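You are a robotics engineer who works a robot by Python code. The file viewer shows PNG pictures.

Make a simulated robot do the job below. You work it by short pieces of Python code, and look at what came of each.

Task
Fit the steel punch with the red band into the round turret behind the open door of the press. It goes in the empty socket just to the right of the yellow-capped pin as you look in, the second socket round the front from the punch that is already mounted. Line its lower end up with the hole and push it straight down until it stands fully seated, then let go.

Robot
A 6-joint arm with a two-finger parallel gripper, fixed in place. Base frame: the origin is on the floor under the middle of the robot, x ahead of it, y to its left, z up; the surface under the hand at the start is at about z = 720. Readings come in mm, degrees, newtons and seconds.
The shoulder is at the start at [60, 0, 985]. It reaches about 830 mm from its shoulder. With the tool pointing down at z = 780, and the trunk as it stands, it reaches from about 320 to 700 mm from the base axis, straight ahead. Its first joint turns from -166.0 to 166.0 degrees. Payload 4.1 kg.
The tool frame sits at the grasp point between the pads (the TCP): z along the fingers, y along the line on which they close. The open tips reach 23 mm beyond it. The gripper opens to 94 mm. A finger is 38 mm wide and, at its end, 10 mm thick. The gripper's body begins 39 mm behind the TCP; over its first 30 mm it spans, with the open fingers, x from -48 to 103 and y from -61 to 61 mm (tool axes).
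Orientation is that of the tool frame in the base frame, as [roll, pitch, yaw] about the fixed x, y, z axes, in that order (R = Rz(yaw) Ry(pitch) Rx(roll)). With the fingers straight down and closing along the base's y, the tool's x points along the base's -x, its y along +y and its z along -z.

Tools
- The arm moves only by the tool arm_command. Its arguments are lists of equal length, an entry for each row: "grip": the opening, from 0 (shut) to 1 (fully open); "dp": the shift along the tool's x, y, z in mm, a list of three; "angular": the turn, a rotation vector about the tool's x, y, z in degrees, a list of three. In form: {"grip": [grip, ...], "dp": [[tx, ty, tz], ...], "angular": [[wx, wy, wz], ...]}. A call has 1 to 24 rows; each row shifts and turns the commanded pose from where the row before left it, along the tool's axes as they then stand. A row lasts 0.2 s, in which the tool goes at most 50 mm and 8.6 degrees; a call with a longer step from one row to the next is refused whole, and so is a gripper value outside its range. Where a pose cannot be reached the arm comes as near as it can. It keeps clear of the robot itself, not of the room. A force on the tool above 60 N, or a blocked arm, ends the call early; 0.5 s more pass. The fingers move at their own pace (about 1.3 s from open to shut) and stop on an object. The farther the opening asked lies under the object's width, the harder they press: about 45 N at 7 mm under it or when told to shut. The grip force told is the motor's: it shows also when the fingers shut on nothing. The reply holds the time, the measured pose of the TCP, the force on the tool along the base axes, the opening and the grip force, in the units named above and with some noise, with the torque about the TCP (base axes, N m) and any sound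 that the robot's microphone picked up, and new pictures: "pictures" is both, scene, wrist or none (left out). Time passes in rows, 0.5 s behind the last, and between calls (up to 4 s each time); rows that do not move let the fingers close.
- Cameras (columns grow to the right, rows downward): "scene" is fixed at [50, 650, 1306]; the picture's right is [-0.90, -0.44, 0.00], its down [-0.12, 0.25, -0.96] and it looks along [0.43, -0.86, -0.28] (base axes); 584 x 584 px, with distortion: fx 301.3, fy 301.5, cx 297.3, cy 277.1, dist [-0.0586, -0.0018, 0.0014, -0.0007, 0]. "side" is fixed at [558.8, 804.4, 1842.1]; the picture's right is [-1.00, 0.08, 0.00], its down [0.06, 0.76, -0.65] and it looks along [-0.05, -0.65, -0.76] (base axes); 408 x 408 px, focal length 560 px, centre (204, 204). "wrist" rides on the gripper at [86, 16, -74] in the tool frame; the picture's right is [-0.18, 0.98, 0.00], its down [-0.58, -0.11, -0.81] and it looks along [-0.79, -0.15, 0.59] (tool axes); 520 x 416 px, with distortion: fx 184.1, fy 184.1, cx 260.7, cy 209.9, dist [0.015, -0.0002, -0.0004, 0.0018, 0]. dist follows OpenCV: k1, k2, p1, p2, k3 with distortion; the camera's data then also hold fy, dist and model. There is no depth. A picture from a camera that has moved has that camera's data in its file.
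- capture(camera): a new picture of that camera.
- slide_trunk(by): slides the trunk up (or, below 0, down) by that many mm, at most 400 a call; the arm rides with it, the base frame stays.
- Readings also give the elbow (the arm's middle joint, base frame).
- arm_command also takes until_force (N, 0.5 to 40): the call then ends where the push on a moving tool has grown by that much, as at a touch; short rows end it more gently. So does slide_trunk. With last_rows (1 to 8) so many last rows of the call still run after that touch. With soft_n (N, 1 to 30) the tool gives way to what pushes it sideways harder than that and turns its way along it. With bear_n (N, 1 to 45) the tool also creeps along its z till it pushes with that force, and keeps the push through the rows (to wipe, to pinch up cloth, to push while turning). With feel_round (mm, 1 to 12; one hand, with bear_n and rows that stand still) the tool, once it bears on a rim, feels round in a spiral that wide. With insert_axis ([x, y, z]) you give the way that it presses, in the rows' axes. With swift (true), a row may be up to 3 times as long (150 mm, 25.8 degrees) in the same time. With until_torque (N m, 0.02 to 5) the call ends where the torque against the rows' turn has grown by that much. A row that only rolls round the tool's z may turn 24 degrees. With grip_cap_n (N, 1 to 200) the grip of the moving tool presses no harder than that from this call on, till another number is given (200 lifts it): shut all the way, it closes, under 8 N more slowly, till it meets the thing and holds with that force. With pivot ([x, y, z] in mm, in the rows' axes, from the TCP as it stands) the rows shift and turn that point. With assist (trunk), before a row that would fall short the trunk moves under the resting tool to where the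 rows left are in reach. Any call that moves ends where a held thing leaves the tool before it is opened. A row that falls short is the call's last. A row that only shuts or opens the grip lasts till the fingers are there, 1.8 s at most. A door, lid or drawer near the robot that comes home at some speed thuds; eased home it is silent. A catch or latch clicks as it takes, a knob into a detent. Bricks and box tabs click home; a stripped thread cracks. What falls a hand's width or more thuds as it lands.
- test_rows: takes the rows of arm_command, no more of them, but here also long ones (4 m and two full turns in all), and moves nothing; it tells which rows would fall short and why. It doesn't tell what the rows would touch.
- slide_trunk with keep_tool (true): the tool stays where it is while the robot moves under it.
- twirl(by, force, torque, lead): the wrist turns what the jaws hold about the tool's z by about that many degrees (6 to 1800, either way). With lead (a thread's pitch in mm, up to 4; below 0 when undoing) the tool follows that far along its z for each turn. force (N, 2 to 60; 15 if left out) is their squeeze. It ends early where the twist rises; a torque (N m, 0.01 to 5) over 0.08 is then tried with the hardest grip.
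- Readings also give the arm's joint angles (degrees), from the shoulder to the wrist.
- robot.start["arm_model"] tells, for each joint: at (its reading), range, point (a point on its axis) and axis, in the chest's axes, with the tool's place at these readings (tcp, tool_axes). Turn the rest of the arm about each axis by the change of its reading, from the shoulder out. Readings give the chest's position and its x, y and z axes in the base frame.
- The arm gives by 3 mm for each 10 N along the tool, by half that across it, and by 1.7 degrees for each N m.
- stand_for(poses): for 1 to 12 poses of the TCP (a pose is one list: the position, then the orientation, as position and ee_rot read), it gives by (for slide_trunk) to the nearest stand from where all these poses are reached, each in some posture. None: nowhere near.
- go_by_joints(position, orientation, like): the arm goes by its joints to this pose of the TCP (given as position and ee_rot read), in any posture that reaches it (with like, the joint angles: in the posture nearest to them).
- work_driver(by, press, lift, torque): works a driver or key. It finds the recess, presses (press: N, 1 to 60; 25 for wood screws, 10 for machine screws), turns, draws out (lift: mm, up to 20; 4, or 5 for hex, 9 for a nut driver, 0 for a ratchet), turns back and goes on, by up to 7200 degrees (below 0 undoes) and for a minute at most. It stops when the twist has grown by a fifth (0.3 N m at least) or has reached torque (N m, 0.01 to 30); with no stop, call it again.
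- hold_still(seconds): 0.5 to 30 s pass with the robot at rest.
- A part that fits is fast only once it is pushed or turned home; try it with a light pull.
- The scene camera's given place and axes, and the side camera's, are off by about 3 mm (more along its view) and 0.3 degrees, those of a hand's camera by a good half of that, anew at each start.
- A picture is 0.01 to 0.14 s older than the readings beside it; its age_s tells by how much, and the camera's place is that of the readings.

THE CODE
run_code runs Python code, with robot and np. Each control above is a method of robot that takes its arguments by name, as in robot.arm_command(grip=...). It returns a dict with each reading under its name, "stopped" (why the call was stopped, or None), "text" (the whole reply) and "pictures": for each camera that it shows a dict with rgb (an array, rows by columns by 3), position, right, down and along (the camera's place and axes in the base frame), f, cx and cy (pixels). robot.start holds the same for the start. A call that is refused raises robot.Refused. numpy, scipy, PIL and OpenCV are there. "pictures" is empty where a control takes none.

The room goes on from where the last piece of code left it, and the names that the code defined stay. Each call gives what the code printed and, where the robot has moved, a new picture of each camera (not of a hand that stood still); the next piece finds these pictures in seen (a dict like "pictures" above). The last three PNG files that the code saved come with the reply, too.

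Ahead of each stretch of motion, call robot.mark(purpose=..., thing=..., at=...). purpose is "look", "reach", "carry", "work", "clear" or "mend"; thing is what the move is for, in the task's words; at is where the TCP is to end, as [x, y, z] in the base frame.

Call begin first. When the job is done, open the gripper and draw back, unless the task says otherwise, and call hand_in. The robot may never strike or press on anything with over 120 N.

Request:
begin()

```text
The code runs in /workdir/runs/start0.
time: 0.0
position: [416.3, 43.5, 1116.0]
ee_rot: [180.0, -0.1, -180.0]
wrist_force: [0.0, 0.1, 0.4]
moment: [0.0, -0.04, 0.01]
gripper_width: 94.1
finger_force: 0.1
joint angles: [-6.9, -2.8, 0.0, 101.8, 0.0, 81.0, 6.9]
elbow: [80.3, 2.9, 1300.3]
trunk travel left (down, up): [-415.0, 175.0]
chest position: [-0.8, 0.7, 996.5]
chest axes: [[1.0, -0.0002, 0.0001], [0.0002, 1.0, -0.0006], [-0.0001, 0.0006, 1.0]]
at 0 s; pictures: scene, wrist, side
```

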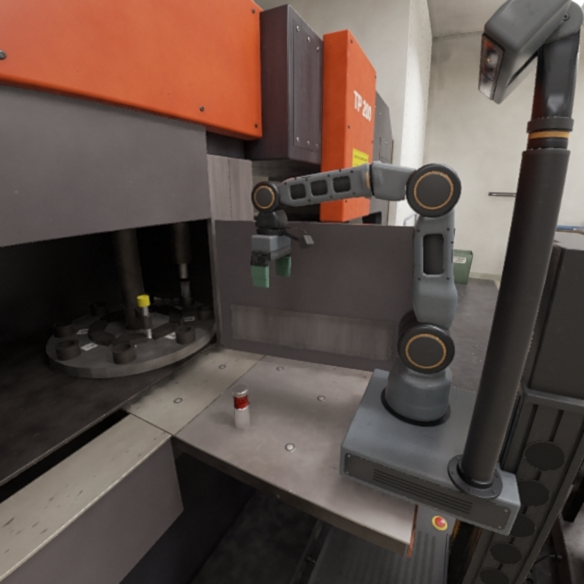

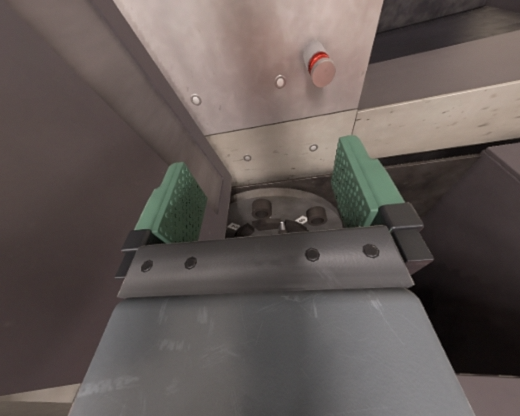

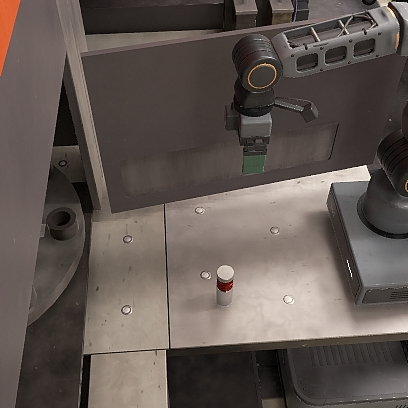

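```python
import cv2, json
from PIL import Image
S=robot.start
print({k:(v if k!='pictures' else None) for k,v in S.items()})
for c,p in S['pictures'].items():
    print(c,{k:v for k,v in p.items() if k!='rgb'})
def crop(p,box,s,name,gam=1.0):
    im=p['rgb'] if isinstance(p,dict) else p
    x0,y0,x1,y1=box
    a=np.asarray(im)[y0:y1,x0:x1].astype(np.float32)/255
    a=(np.clip(a,0,1)**gam*255).astype(np.uint8)
    a=cv2.resize(a,None,fx=s,fy=s,interpolation=cv2.INTER_CUBIC)
    Image.fromarray(a).save(name)
    return a
P0=S['pictures']
crop(P0['scene'],(30,210,250,400),5,'a.png',0.6)
crop(P0['wrist'],(200,160,360,260),6,'b.png',0.7)
crop(P0['side'],(0,130,270,360),4,'c.png',0.7)
```

```text
{'stopped': None, 'text': 'time: 0.0\nposition: [416.3, 43.5, 1116.0]\nee_rot: [180.0, -0.1, -180.0]\nwrist_force: [0.0, 0.1, 0.4]\nmoment: [0.0, -0.04, 0.01]\ngripper_width: 94.1\nfinger_force: 0.1\njoint angles: [-6.9, -2.8, 0.0, 101.8, 0.0, 81.0, 6.9]\nelbow: [80.3, 2.9, 1300.3]\ntrunk travel left (down, up): [-415.0, 175.0]\nchest position: [-0.8, 0.7, 996.5]\nchest axes: [[1.0, -0.0002, 0.0001], [0.0002, 1.0, -0.0006], [-0.0001, 0.0006, 1.0]]', 'time': 0.0, 'position': [416.3, 43.5, 1116.0], 'ee_rot': [180.0, -0.1, -180.0], 'wrist_force': [0.0, 0.1, 0.4], 'moment': [0.0, -0.04, 0.01], 'gripper_width': 94.1, 'finger_force': 0.1, 'joint angles': [-6.9, -2.8, 0.0, 101.8, 0.0, 81.0, 6.9], 'elbow': [80.3, 2.9, 1300.3], 'trunk travel left (down, up)': [-415.0, 175.0], 'chest position': [-0.8, 0.7, 996.5], 'chest axes': [[1.0, -0.0002, 0.0001], [0.0002, 1.0, -0.0006], [-0.0001, 0.0006, 1.0]], 'pictures': None, 'arm_model': {'at': [-6.9, -2.81, 0.0, 101.79, 0.0, 81.02, 6.91], 'range': [[-164.0, 164.0], [-84.0, 118.0], [0.0, 0.0], [2.0, 147.0], [-164.0, 164.0], [-115.0, 115.0], [-172.0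, 172.0]], 'point': [[60.1, -0.5, -172.2], [60.1, -0.6, -11.3], [55.6, -1.2, 82.2], [80.9, 1.8, 302.2], [192.2, 15.2, 321.2], [416.8, 42.4, 285.4], [416.8, 42.5, 215.4]], 'axis': [[-0.0001, 0.0006, -1.0], [-0.1202, 0.9928, 0.0006], [0.0, 0.0, 0.0], [-0.1202, 0.9928, 0.0006], [0.9806, 0.1188, -0.1561], [-0.1202, 0.9928, 0.0006], [-0.0002, 0.0005, -1.0]], 'slides': [False, False, False, False, False, False, False], 'tcp': [416.8, 42.5, 108.4], 'tool_axes': [[-1.0, 0.0002, 0.0002], [0.0002, 1.0, 0.0005], [-0.0002, 0.0005, -1.0]]}}
scene {'position': array([  50.,  650., 1306.]), 'right': array([-0.896, -0.444,  0.   ]), 'down': array([-0.1234,  0.2491, -0.9606]), 'along': array([ 0.4265, -0.8607, -0.278 ]), 'f': 301.3, 'cx': 297.3, 'cy': 277.1, 'fy': 301.5, 'dist': array([-0.0586, -0.0018,  0.0014, -0.0007,  0.    ]), 'model': 'radial', 'age_s': 0.085}
wrist {'position': array([ 328.5,   60.3, 1190.7]), 'right': array([1.854e-01, 9.826e-01, 2.000e-04]), 'down': array([ 0.5805, -0.1097,  0.8068]), 'along': array([ 0.7929, -0.1495, -0.5908]), 'f': 184.1, 'cx': 260.7, 'cy': 209.9, 'fy': 184.1, 'dist': array([ 0.015 , -0.0002, -0.0004,  0.0018,  0.    ]), 'model': 'radial', 'age_s': 0.091}
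side {'position': array([ 558.8,  804.4, 1842.1]), 'right': array([-0.9972,  0.0752,  0.    ]), 'down': array([ 0.0572,  0.7585, -0.6492]), 'along': array([-0.0488, -0.6474, -0.7606]), 'f': 560.5, 'cx': 204.0, 'cy': 204.0, 'age_s': 0.087}
at 0 s; pictures: a.png, b.png, c.png
```

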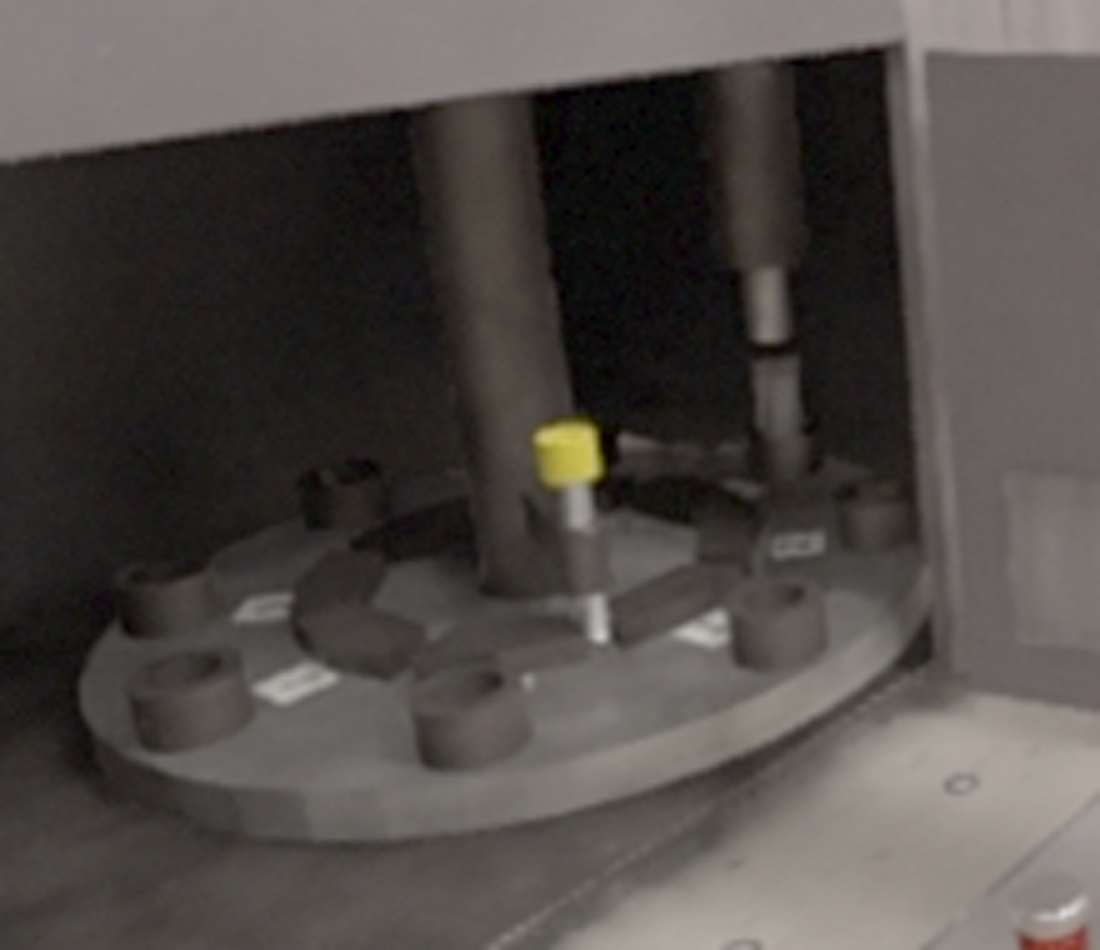

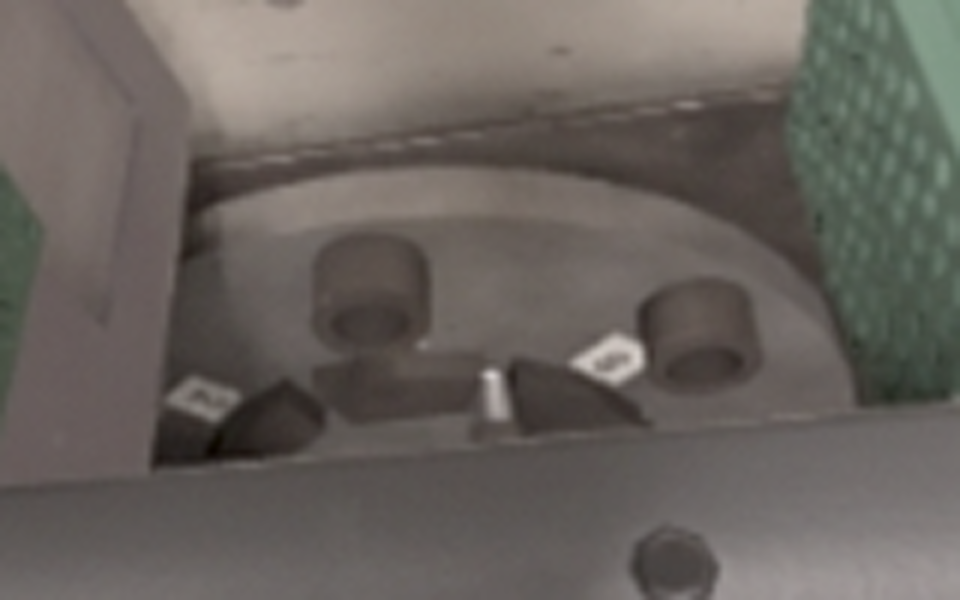

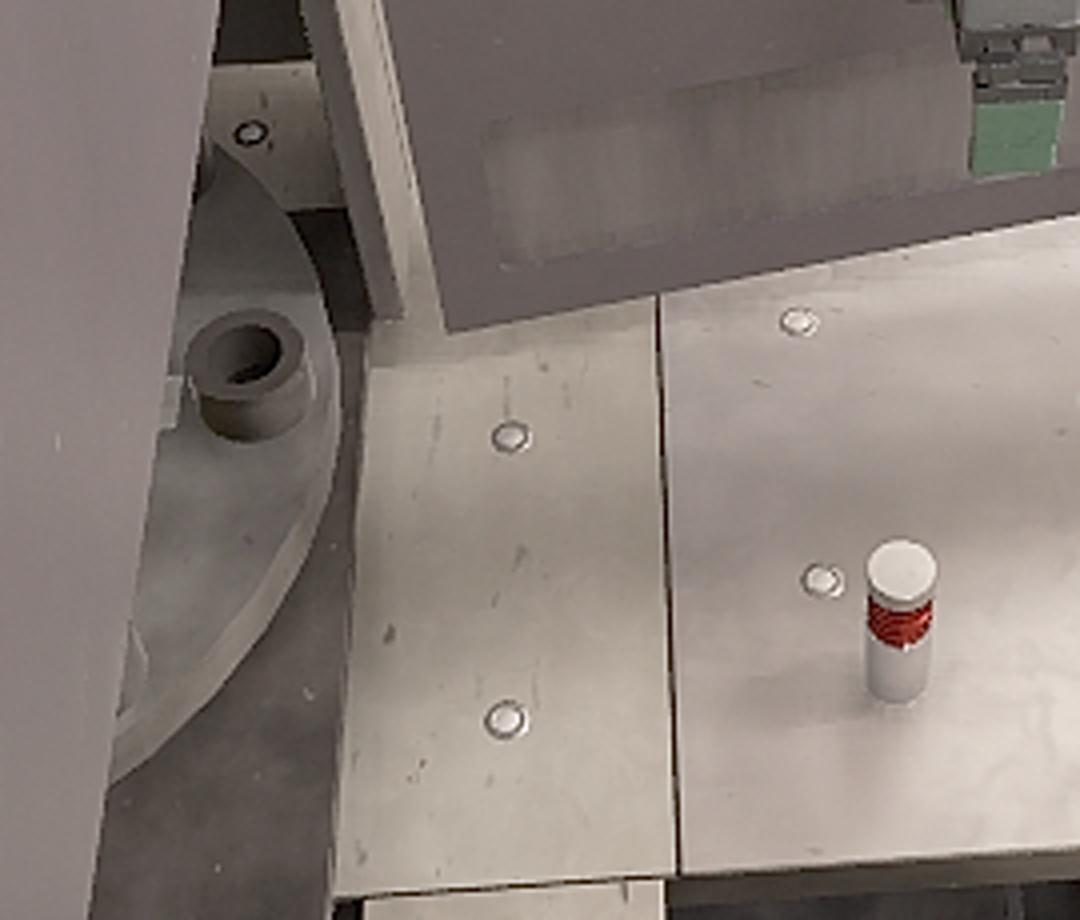

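```python
def cap(c,n=6):
    ps=[robot.capture(camera=c)['pictures'][c] for i in range(n)]
    p=dict(ps[-1]); p['rgb']=np.mean([q['rgb'].astype(np.float32) for q in ps],0)
    for k in ('position','right','down','along'): p[k]=np.mean([q[k] for q in ps],0)
    return p
A={c:cap(c) for c in ('scene','side','wrist')}
def KD(p):
    K=np.array([[p['f'],0,p['cx']],[0,p.get('fy',p['f']),p['cy']],[0,0,1.]])
    return K,np.array(p.get('dist',np.zeros(5)),float)
def Rc(p):
    R=np.array([p['right'],p['down'],p['along']],float)
    u,s,vt=np.linalg.svd(R); return u@vt
def ray(p,uv):
    K,D=KD(p)
    x=cv2.undistortPointsIter(np.array([[uv]],float),K,D,None,None,(3,100,1e-9))[0,0]
    d=Rc(p).T@np.array([x[0],x[1],1]); return np.array(p['position'],float),d/np.linalg.norm(d)
def proj(p,X):
    K,D=KD(p); X=np.atleast_2d(np.array(X,float))
    Xc=(X-p['position'])@Rc(p).T
    return cv2.projectPoints(Xc,np.zeros(3),np.zeros(3),K,D)[0][:,0]
def onz(p,uv,z):
    o,d=ray(p,uv); return o+d*(z-o[2])/d[2]
def tri(obs):
    M=np.zeros((3,3));b=np.zeros(3)
    for p,uv in obs:
        o,d=ray(p,uv);Q=np.eye(3)-np.outer(d,d);M+=Q;b+=Q@o
    X=np.linalg.solve(M,b)
    return X.round(1),[ (proj(p,X)[0]-uv).round(1).tolist() for p,uv in obs]
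def un(box,s,xy): return np.array([box[0]+(xy[0]+.5)/s-.5, box[1]+(xy[1]+.5)/s-.5])
crop(A['scene'],(130,270,230,360),10,'a.png',0.55)
crop(A['wrist'],(230,180,330,240),10,'b.png',0.7)
crop(A['side'],(30,190,110,260),12,'c.png',0.7)
```

```text
at 0 s; pictures: a.png, b.png, c.png
```

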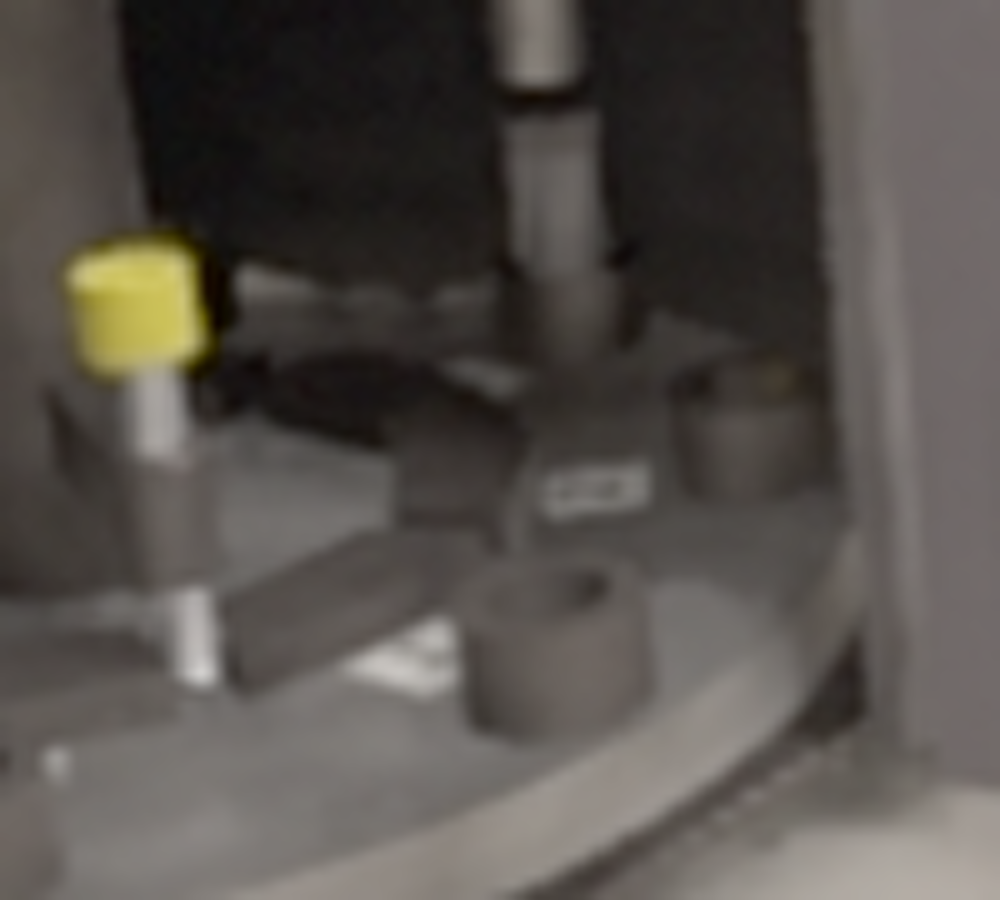

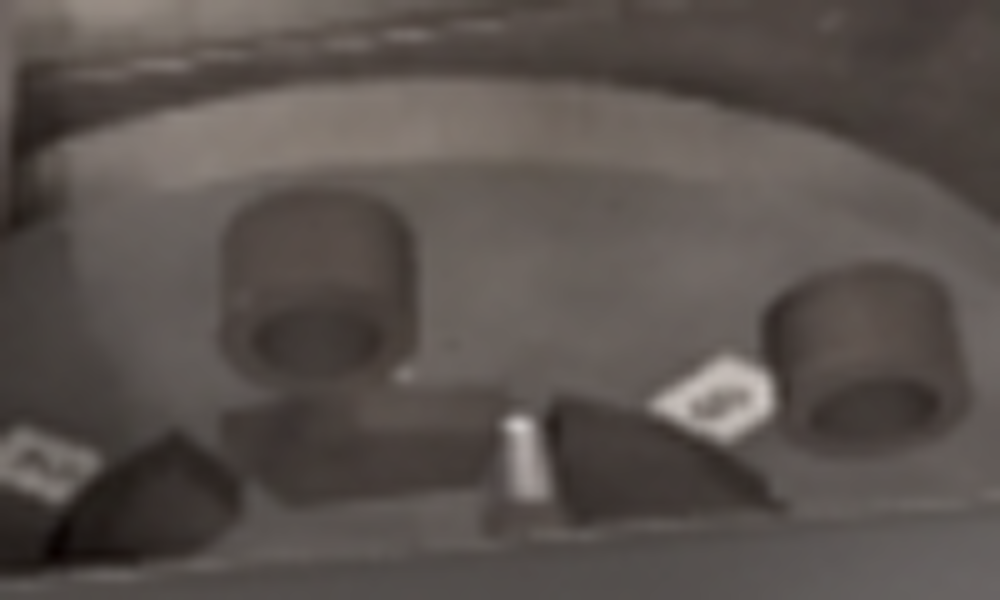

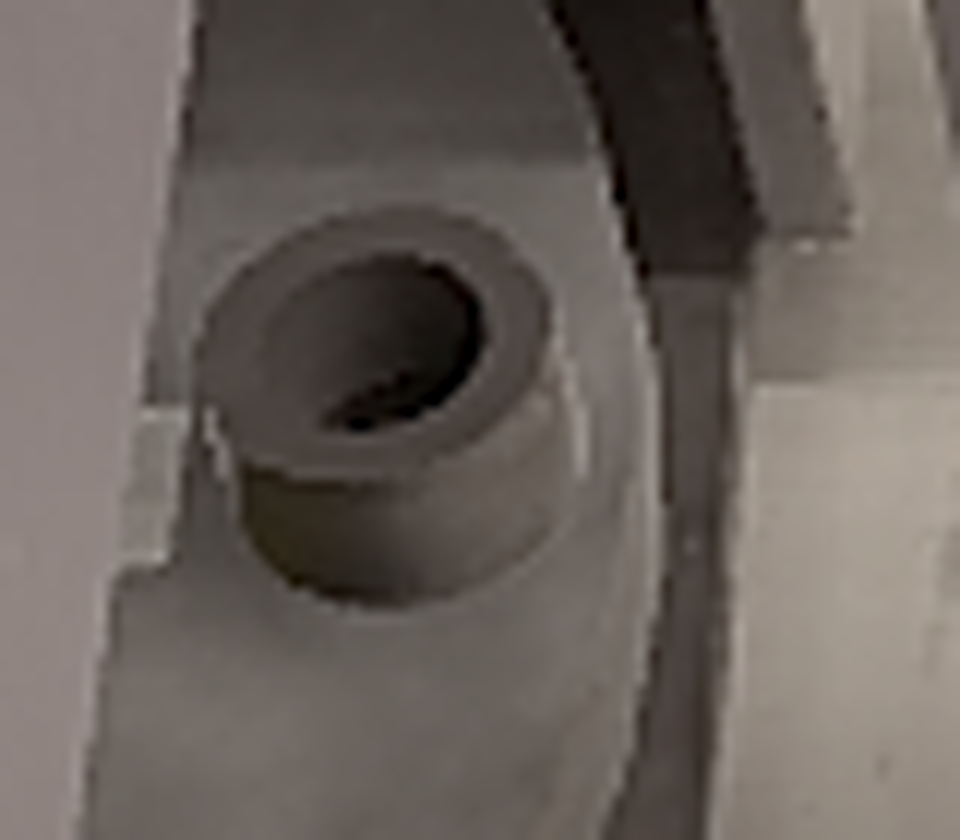

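```python
crop(A['scene'],(210,375,280,440),14,'a.png',0.9)
crop(A['wrist'],(270,30,350,100),12,'b.png',0.9)
crop(A['side'],(190,255,260,320),14,'c.png',0.9)
```

```text
at 0 s; pictures: a.png, b.png, c.png
```

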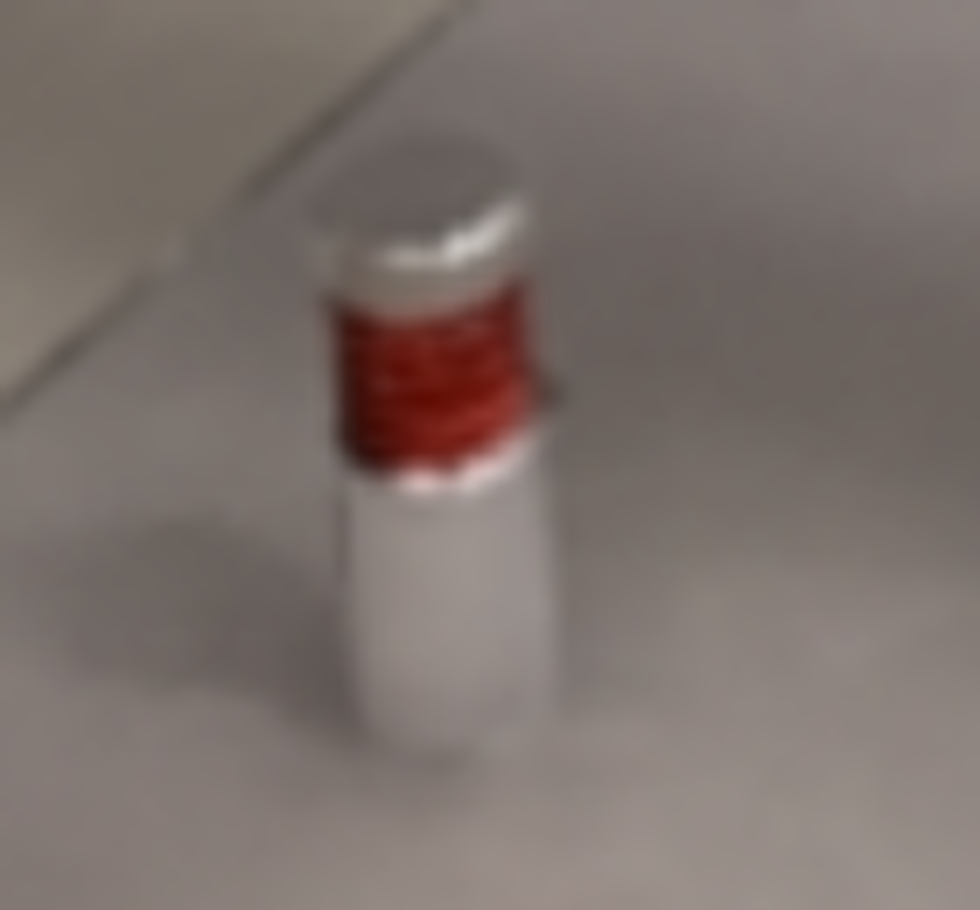

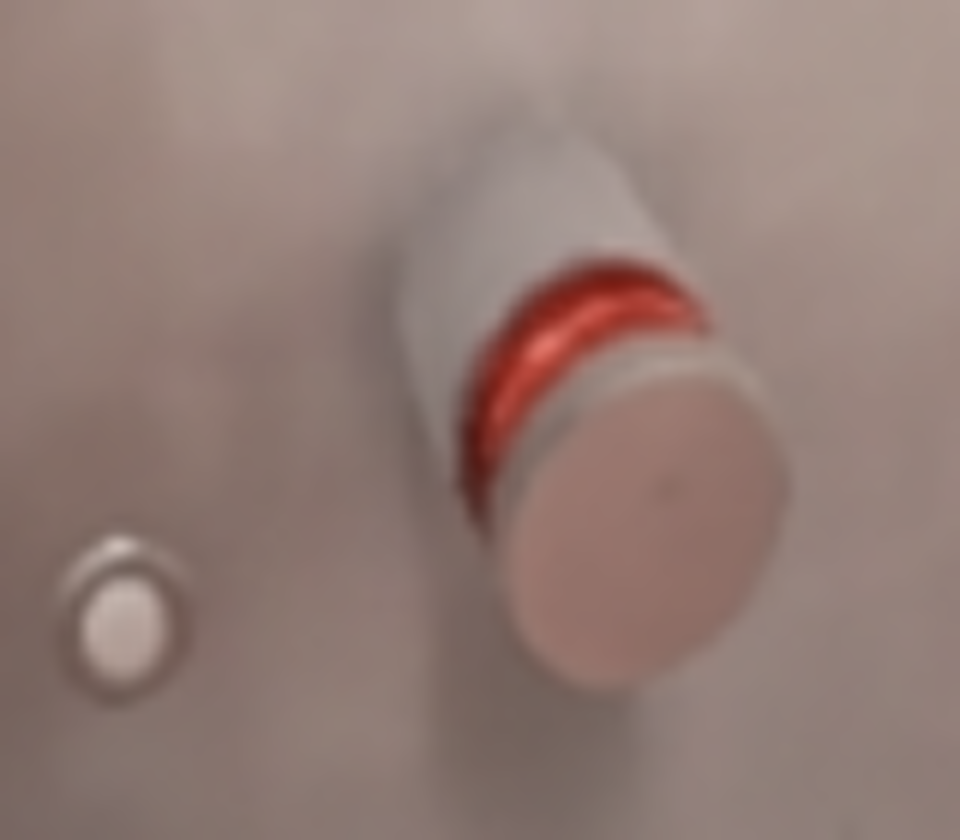

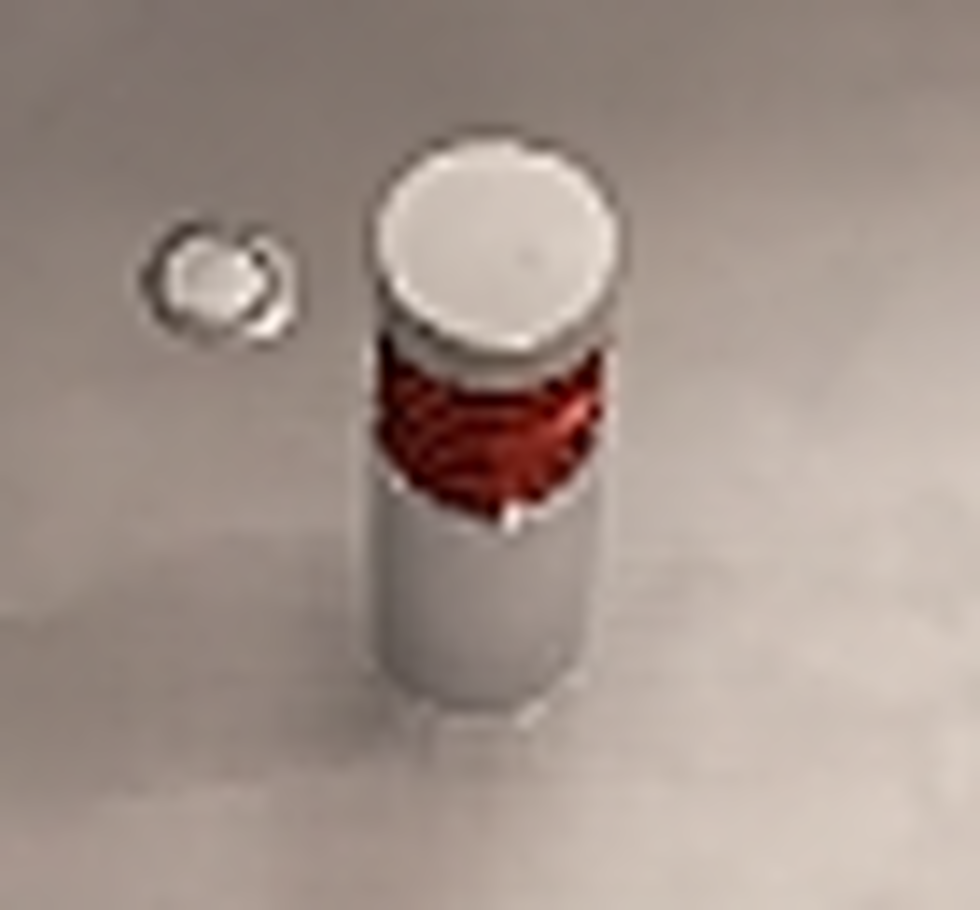

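```python
sc,sd,wr=A['scene'],A['side'],A['wrist']
ptop=[(sc,un((210,375),14,(418,197))),(wr,un((270,30),12,(645,530))),(sd,un((190,255),14,(499,243)))]
print('punch top',tri(ptop))
sock=[(sc,un((130,270),10,(552,592))),(wr,un((230,180),10,(318,340))),(sd,un((30,190),12,(374,343)))]
print('socket',tri(sock))
for i,j in((0,1),(0,2),(1,2)): print(tri([sock[i],sock[j]]),tri([ptop[i],ptop[j]]))
print('socket 6',tri([(sc,un((30,210),5,(467,686))),(wr,un((230,180),10,(873,408)))]))
print('pin foot',tri([(sc,un((130,270),10,(200,680))),(wr,un((230,180),10,(518,420)))]))
# balls
print(tri([(wr,un((270,30),12,(122,622))),(sd,un((190,255),14,(218,283)))]))
print(tri([(sc,(178,400.5)),(wr,(313,147.5)),(sd,(126.5,309.5))]))
print(tri([(sc,(222,366.5)),(wr,(247.5,158)),(sd,(127.5,239))]))
print(tri([(sc,(280,368)),(wr,(196,99)),(sd,(199.5,210))]))
print(tri([(sc,(322,398)),(sd,(275,230))]))
print(tri([(sc,(290,447)),(sd,(289,299))]))
crop(sc,(0,100,380,480),3,'a.png',0.7)
crop(sd,(0,0,408,408),3,'b.png',0.7)
crop(wr,(0,0,520,416),2,'c.png',0.7)
```

```text
punch top (array([462.3, 139.8, 830.6]), [[0.8, -0.0], [-0.0, 1.8], [0.3, 0.5]])
socket (array([826.4, -31.1, 839. ]), [[0.4, 0.7], [0.1, 0.9], [0.2, 0.1]])
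(array([825. , -30.4, 839.7]), [[0.5, 0.6], [0.2, 0.8]]) (array([461.9, 140.5, 830.3]), [[0.7, 0.3], [0.4, 1.3]])
(array([825.8, -29. , 842.4]), [[-0.1, 0.0], [0.0, -0.1]]) (array([463.4, 140.1, 831.5]), [[0.3, -0.3], [-0.1, 0.5]])
(array([826.8, -32.3, 836.1]), [[-0.2, 0.3], [0.2, 0.5]]) (array([461.5, 139. , 830.2]), [[-0.5, 1.2], [0.7, 0.3]])
socket 6 (array([902.3, 153.4, 839.3]), [[0.5, 0.7], [0.2, 0.7]])
pin foot (array([944.5,  27.1, 803.2]), [[0.5, 0.7], [0.2, 0.7]])
(array([499. ,  70.1, 718. ]), [[-0.4, 1.1], [0.8, 0.5]])
(array([685.1, 150.4, 719.8]), [[0.3, 0.2], [-0.0, 0.6], [0.3, 0.3]])
(array([685.5, -48.9, 720.5]), [[0.4, 0.2], [0.1, 0.7], [0.2, 0.4]])
(array([ 498.4, -126.7,  723.8]), [[0.6, 0.3], [0.5, 2.1], [0.7, 0.3]])
(array([314.8, -48.6, 722.2]), [[0.1, -0.1], [-0.1, 0.2]])
(array([314.8, 153.8, 725. ]), [[0.1, -0.1], [-0.0, 0.2]])
at 0 s; pictures: a.png, b.png, c.png
```

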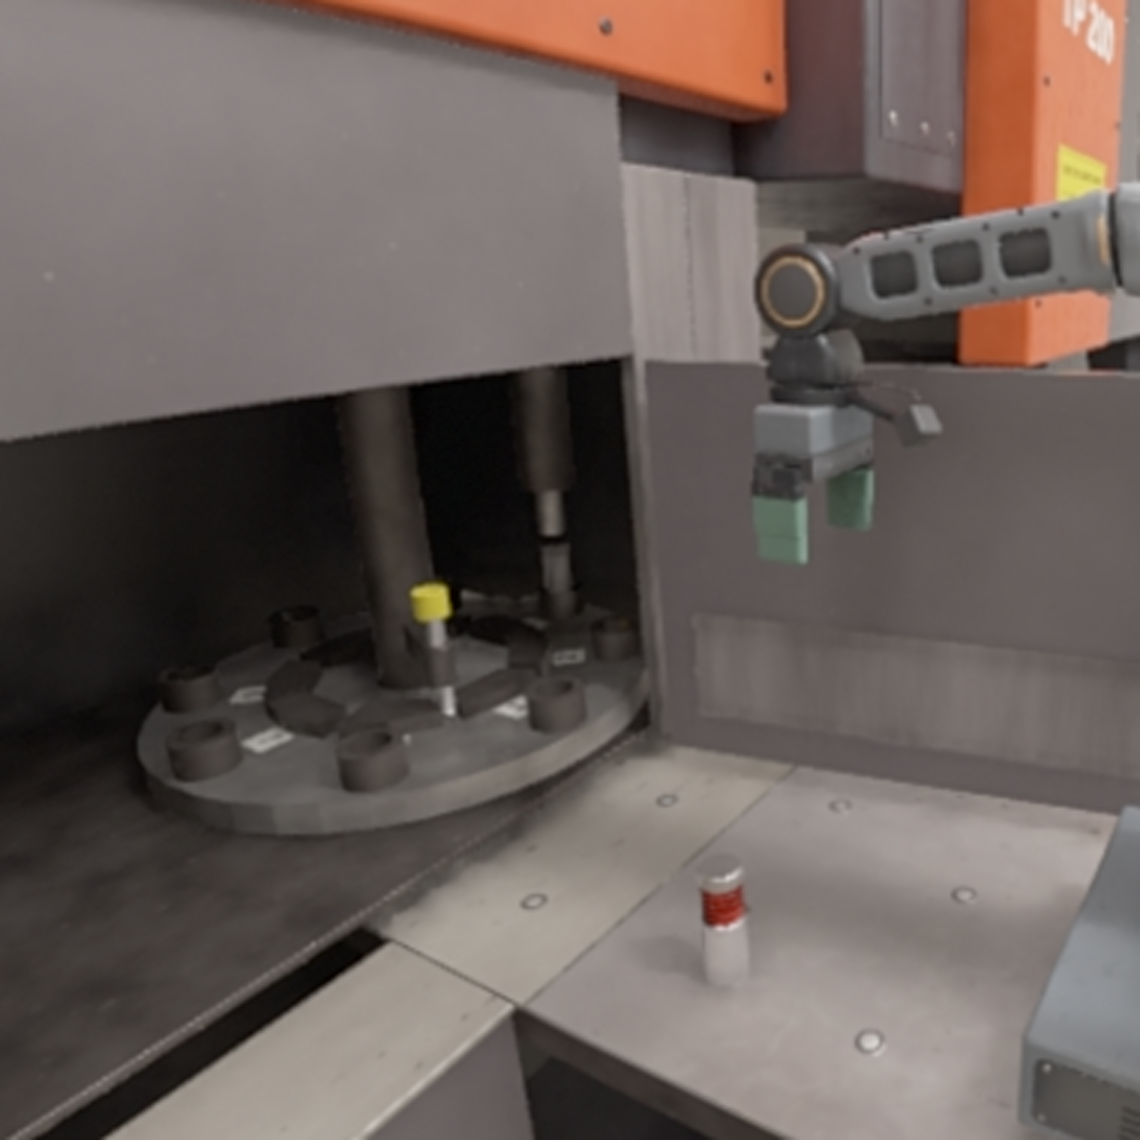

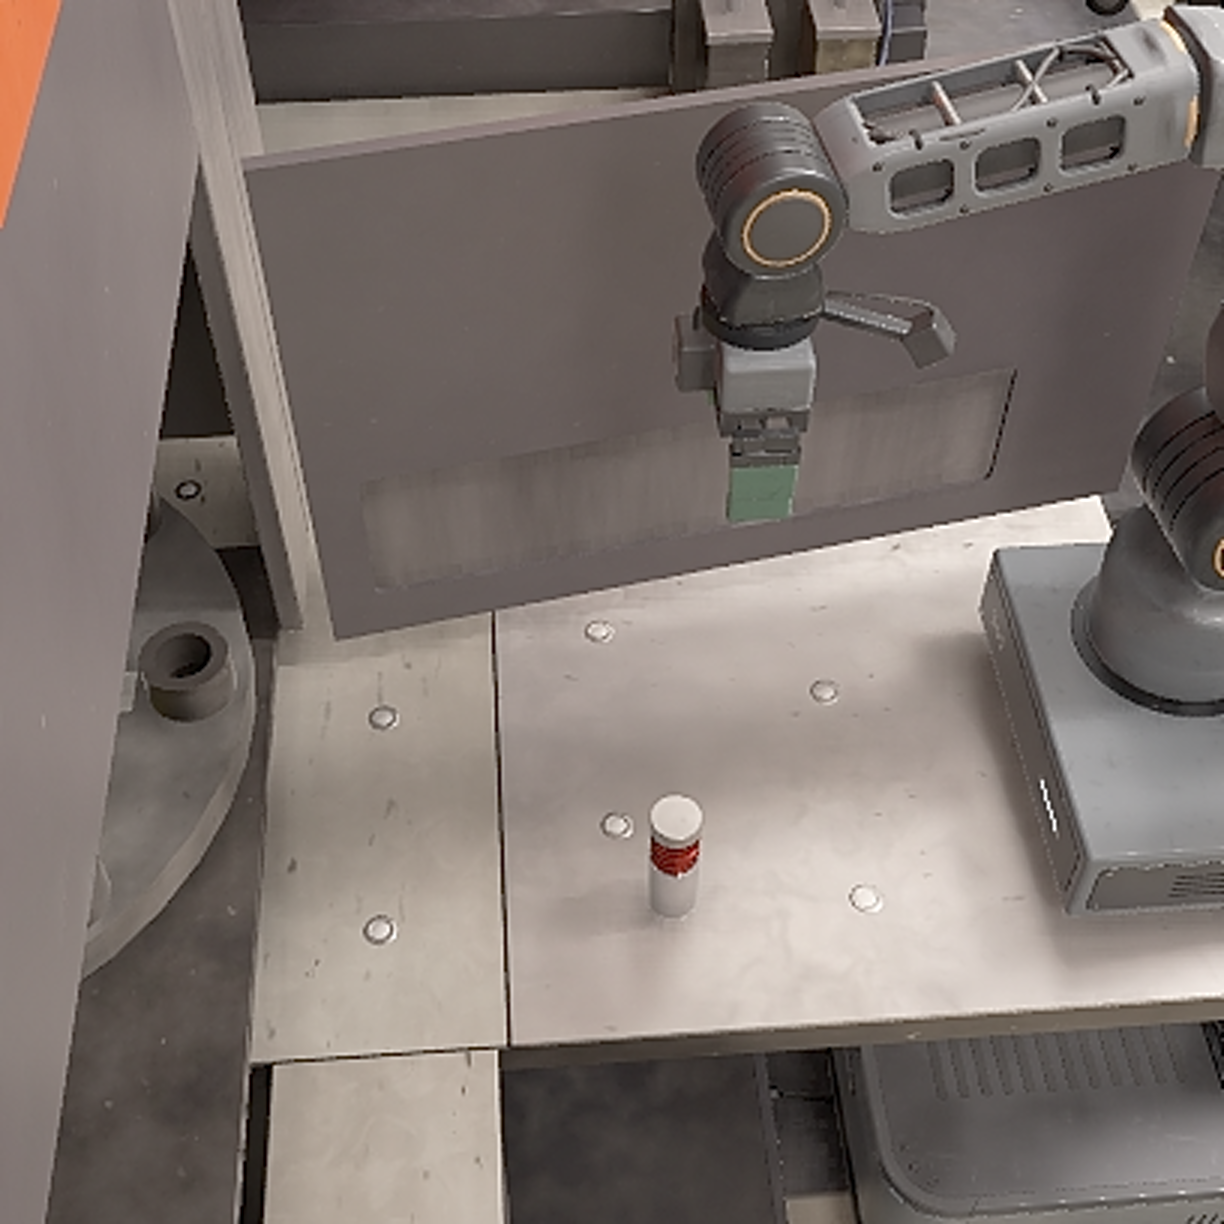

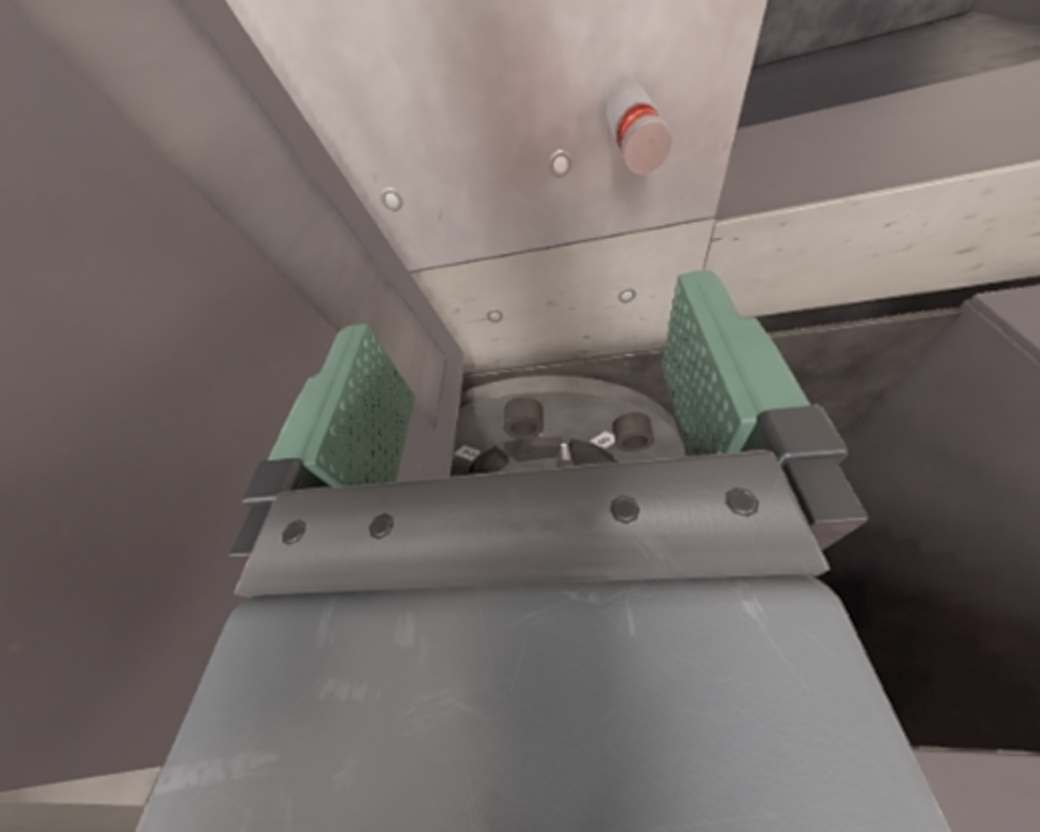

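```python
from scipy.spatial.transform import Rotation as Rot
print('opening top right',tri([(sc,un((0,100),3,(634,356))),(sd,un((0,0),3,(197,168)))]))
print('door bottom',tri([(sc,un((0,100),3,(672,745))),(sd,un((0,0),3,(335,638))),(wr,un((0,0),2,(463,353)))]))
print('door top',tri([(sc,un((0,100),3,(645,362))),(sd,un((0,0),3,(245,171)))]))
print('ball behind punch',proj(sc,[499,70,720]))
print('platform corner',tri([(sc,(341,446)),(sd,un((0,0),3,(1085,857)))]),tri([(sc,(340,472)),(sd,un((0,0),3,(1068,912)))]))
def circ(c,r,n=90):
    t=np.linspace(0,2*np.pi,n); return np.array(c,float)+np.c_[r*np.cos(t),r*np.sin(t),0*t]
def over(p,box,s,name,curves,gam=0.8,off=(0,0)):
    a=crop(p,box,s,name,gam).copy()
    for C in curves:
        uv=(proj(p,C)+off-np.array(box[:2])+.5)*s-.5
        for q in uv: cv2.circle(a,(int(round(q[0])),int(round(q[1]))),1,(0,255,0),-1)
    Image.fromarray(a).save(name)
over(sd,(30,190,110,260),12,'a.png',[circ([826.4,-31.1,839],21),circ([826.4,-31.1,839],34),circ([826.4,-31.1,800],34)],off=(-.2,-.1))
over(sd,(190,255,260,320),14,'b.png',[circ([462.3,139.8,830.6],19),circ([462.3,139.8,720],18),circ([462.3,139.8,788],18)],off=(-.3,-.5))
print('mounted: rim',onz(sc,un((130,270),10,(565,262)),839))
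def pose(xyz,th,yaw=None):
    xyz=np.array(xyz,float)
    if yaw is None: yaw=np.degrees(np.arctan2(xyz[1]-0.2,xyz[0]-59.3))
    t=np.radians(th)
    R=np.array([[-np.sin(t),0,-np.cos(t)],[0,1,0],[np.cos(t),0,-np.sin(t)]]).T
    return xyz,Rot.from_euler('z',yaw,degrees=True).as_matrix()@R
def eul(R): return Rot.from_matrix(R).as_euler('xyz',degrees=True)
def meas(r): return np.array(r['position'],float),Rot.from_euler('xyz',r['ee_rot'],degrees=True).as_matrix()
for th in (30,35,38,42):
    ps=[pose(x,th) for x in ([462,140,810],[455,137,890],[826,-31,950],[826,-31,860])]
    print(th,robot.stand_for(poses=[list(p)+list(eul(R)) for p,R in ps])['text'])
crop(sc,(160,235,215,325),11,'c.png',0.5)
```

```text
opening top right (array([ 752.2, -120.9, 1216.1]), [[-0.6, 0.5], [0.6, -1.2]])
door bottom (array([ 724.2, -111.1,  751.4]), [[0.9, 0.2], [0.0, 0.8], [0.2, 1.1]])
door top (array([ 723.7, -110.9, 1214.6]), [[0.4, -0.4], [-0.4, 0.9]])
ball behind punch [[246.71013406 404.00382231]]
platform corner (array([179.2, 193. , 826.8]), [[0.5, -0.7], [-0.2, 0.7]]) (array([177.8, 196.4, 760.2]), [[-0.0, 0.1], [0.0, -0.1]])
mounted: rim [1090.21621625 -290.52043337  839.        ]
30 by: 0.0
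35 by: None
38 by: None
42 by: None
at 0 s; pictures: scene, wrist, side, a.png, b.png, c.png
```

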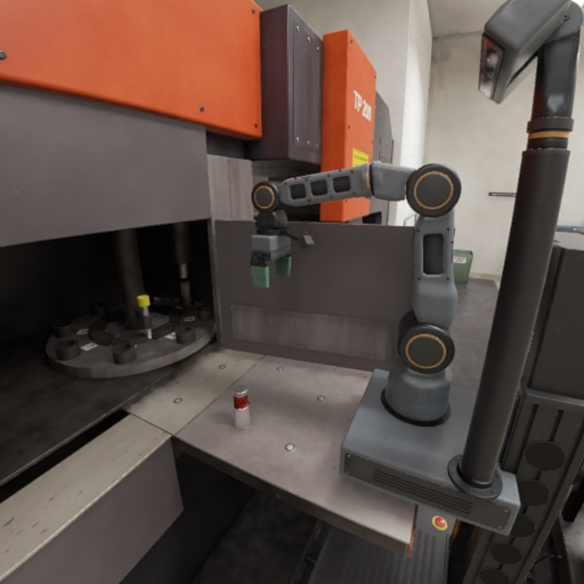

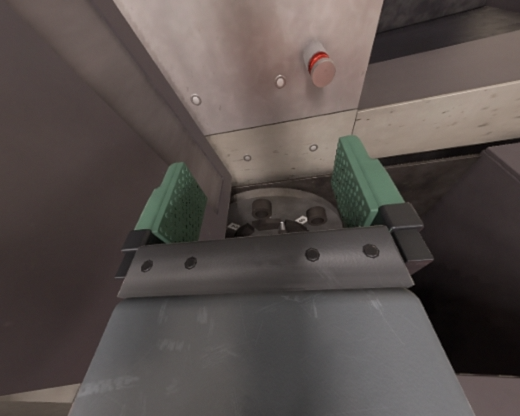

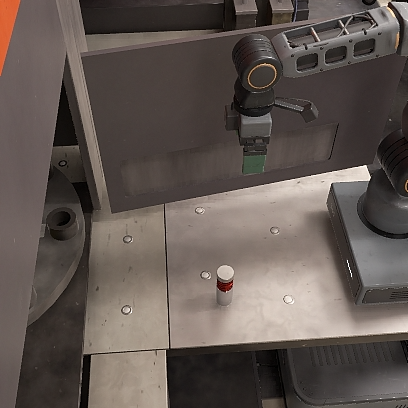

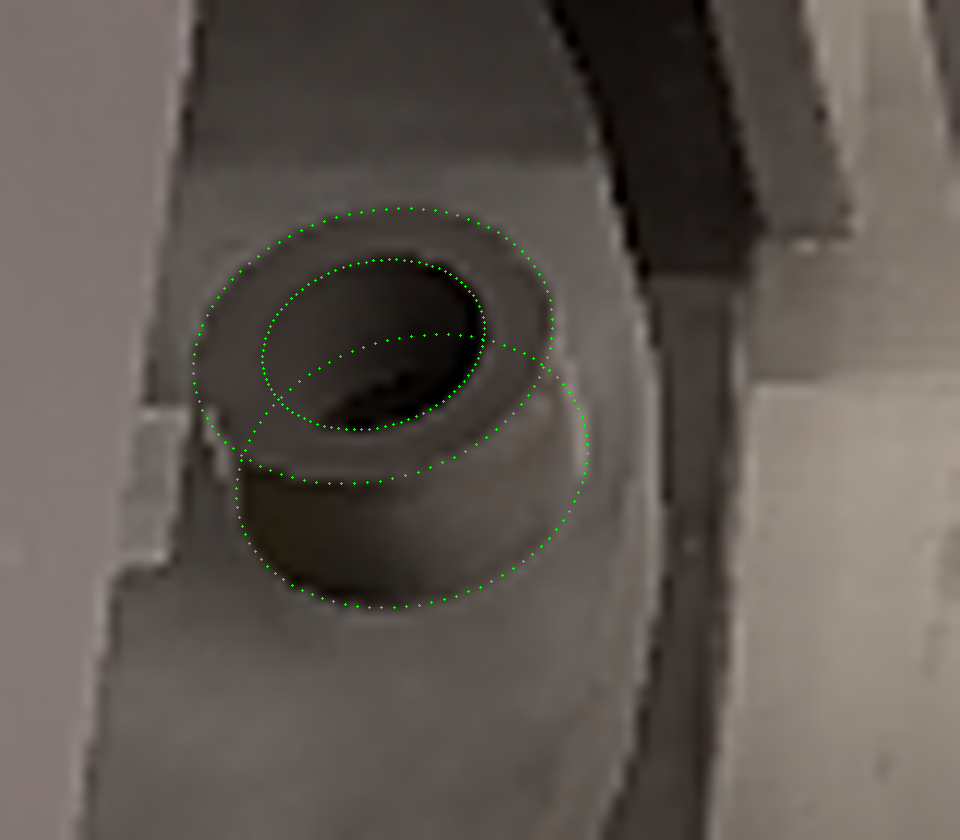

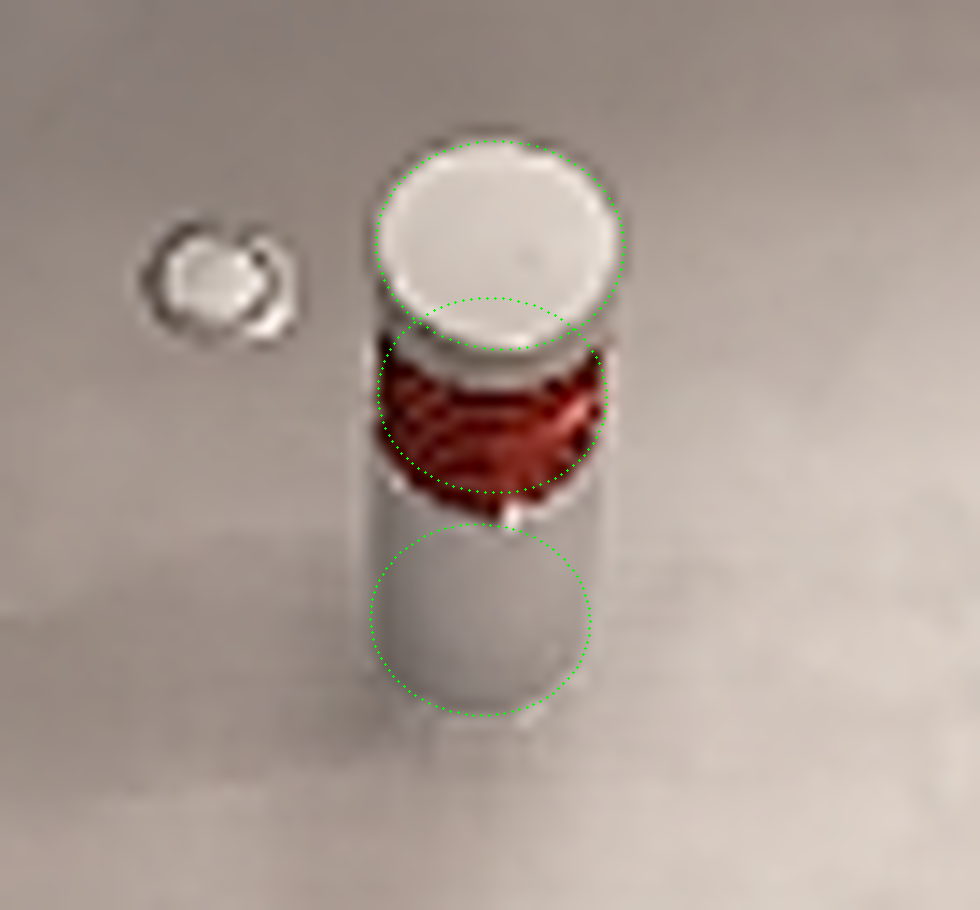

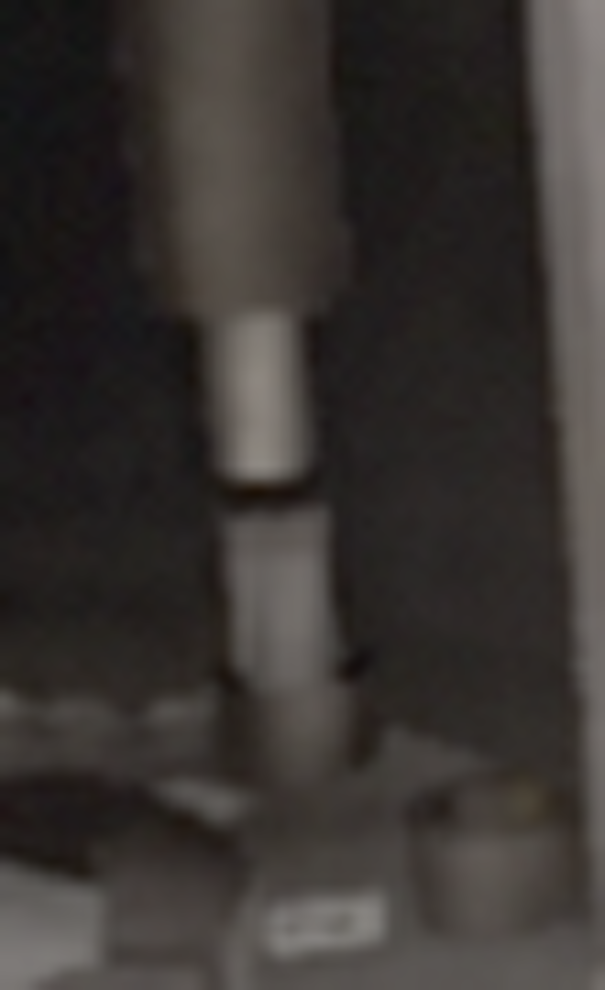

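```python
def rows(start,poses):
    p,R=start; dp=[];an=[]
    for q,Q in poses:
        dp.append((R.T@(q-p)).tolist()); an.append(Rot.from_matrix(R.T@Q).as_rotvec(degrees=True).tolist()); p,R=q,Q
    return dp,an
cur=meas(S)
for th in (28,30,32,35,38):
    ps=[pose(x,th) for x in ([452,136,890],[462,140,810],[470,140,900],[650,50,960],[826,-31,950],[826,-31,860])]
    dp,an=rows(cur,ps)
    print(th,robot.test_rows(grip=[1]*len(dp),dp=dp,angular=an)['text'])
AM=S['arm_model']
CH=np.array(S['chest position']);CA=np.array(S['chest axes']).T
def fk(q,tcp=None):
    p=CA.T@(np.array(S['position'])-CH) if tcp is None else np.array(tcp); R=np.array(AM['tool_axes']).T
    for i in range(6,-1,-1):
        if i==2: continue
        a=np.array(AM['axis'][i]);a=a/np.linalg.norm(a);o=np.array(AM['point'][i])
        Q=Rot.from_rotvec(a*np.radians(q[i]-AM['at'][i])).as_matrix()
        p=o+Q@(p-o);R=Q@R
    return CH+CA@p,CA@R
from scipy.optimize import least_squares
def ik(P,q0):
    def f(x):
        q=np.insert(x,2,0);p,R=fk(q)
        return np.r_[p-P[0],200*Rot.from_matrix(R.T@P[1]).as_rotvec(),1e-3*(q-q0)]
    r=least_squares(f,np.delete(q0,2)); return np.insert(r.x,2,0),np.linalg.norm(r.fun[:6])
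for th in (30,35):
    q=np.array(AM['at'])
    for x in ([452,136,890],[462,140,810],[470,140,900],[650,50,960],[826,-31,950],[826,-31,890],[826,-31,860]):
        q0=q.copy();q0[4]=0;q0[6]=0
        q,e=ik(pose(x,th),q0);print(th,x,q.round(1),round(e,2))
```

```text
28 every row is in reach
30 would fall short: row 5 (row 5: the arm can't take that pose from this posture; short by 61.0 mm and 2.0 degrees; another posture of the arm reaches the last pose; with assist the robot looks for a place from which the rows are in reach)
32 every row is in reach
35 would fall short: row 5 (row 5: the arm can't take that pose from this posture; short by 137.0 mm and 5.0 degrees; another posture of the arm reaches the last pose; with assist the robot looks for a place from which the rows are in reach)
38 every row is in reach
30 [452, 136, 890] [-1.900e+01  1.580e+01  0.000e+00  1.437e+02 -1.000e-01 -3.950e+01
  0.000e+00] 0.0
30 [462, 140, 810] [-1.910e+01  3.430e+01  0.000e+00  1.388e+02 -1.000e-01 -5.310e+01
  0.000e+00] 0.0
30 [470, 140, 900] [-1.880e+01  1.580e+01  0.000e+00  1.402e+02 -1.000e-01 -3.600e+01
  0.000e+00] 0.0
30 [650, 50, 960] [-4.800e+00  2.770e+01  0.000e+00  1.051e+02 -1.000e-01 -1.280e+01
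  1.000e-01] 0.0
30 [826, -31, 950] [ 2.3 61.6  0.  46.3  0.1 12.1 -0.1] 0.0
30 [826, -31, 890] [ 2.3 66.6  0.  47.3  0.2  6.1 -0.2] 0.0
30 [826, -31, 860] [ 2.3 69.8  0.  46.5  0.3  3.7 -0.3] 0.0
35 [452, 136, 890] [-1.900e+01  1.410e+01  0.000e+00  1.423e+02 -1.000e-01 -3.140e+01
  0.000e+00] 0.0
35 [462, 140, 810] [-1.91e+01  3.21e+01  0.00e+00  1.38e+02 -1.00e-01 -4.51e+01  0.00e+00] 0.0
35 [470, 140, 900] [-1.880e+01  1.440e+01  0.000e+00  1.386e+02 -1.000e-01 -2.800e+01
  0.000e+00] 0.0
35 [650, 50, 960] [ -4.8  27.5   0.  102.8  -0.3  -5.3   0.3] 0.0
35 [826, -31, 950] [ 2.3 63.6  0.  40.4  0.1 20.9 -0.1] 0.0
35 [826, -31, 890] [ 2.3 68.   0.  42.4  0.1 14.6 -0.1] 0.0
35 [826, -31, 860] [ 2.3 71.   0.  41.9  0.1 12.1 -0.1] 0.0
at 0 s; pictures: scene, wrist, side
```

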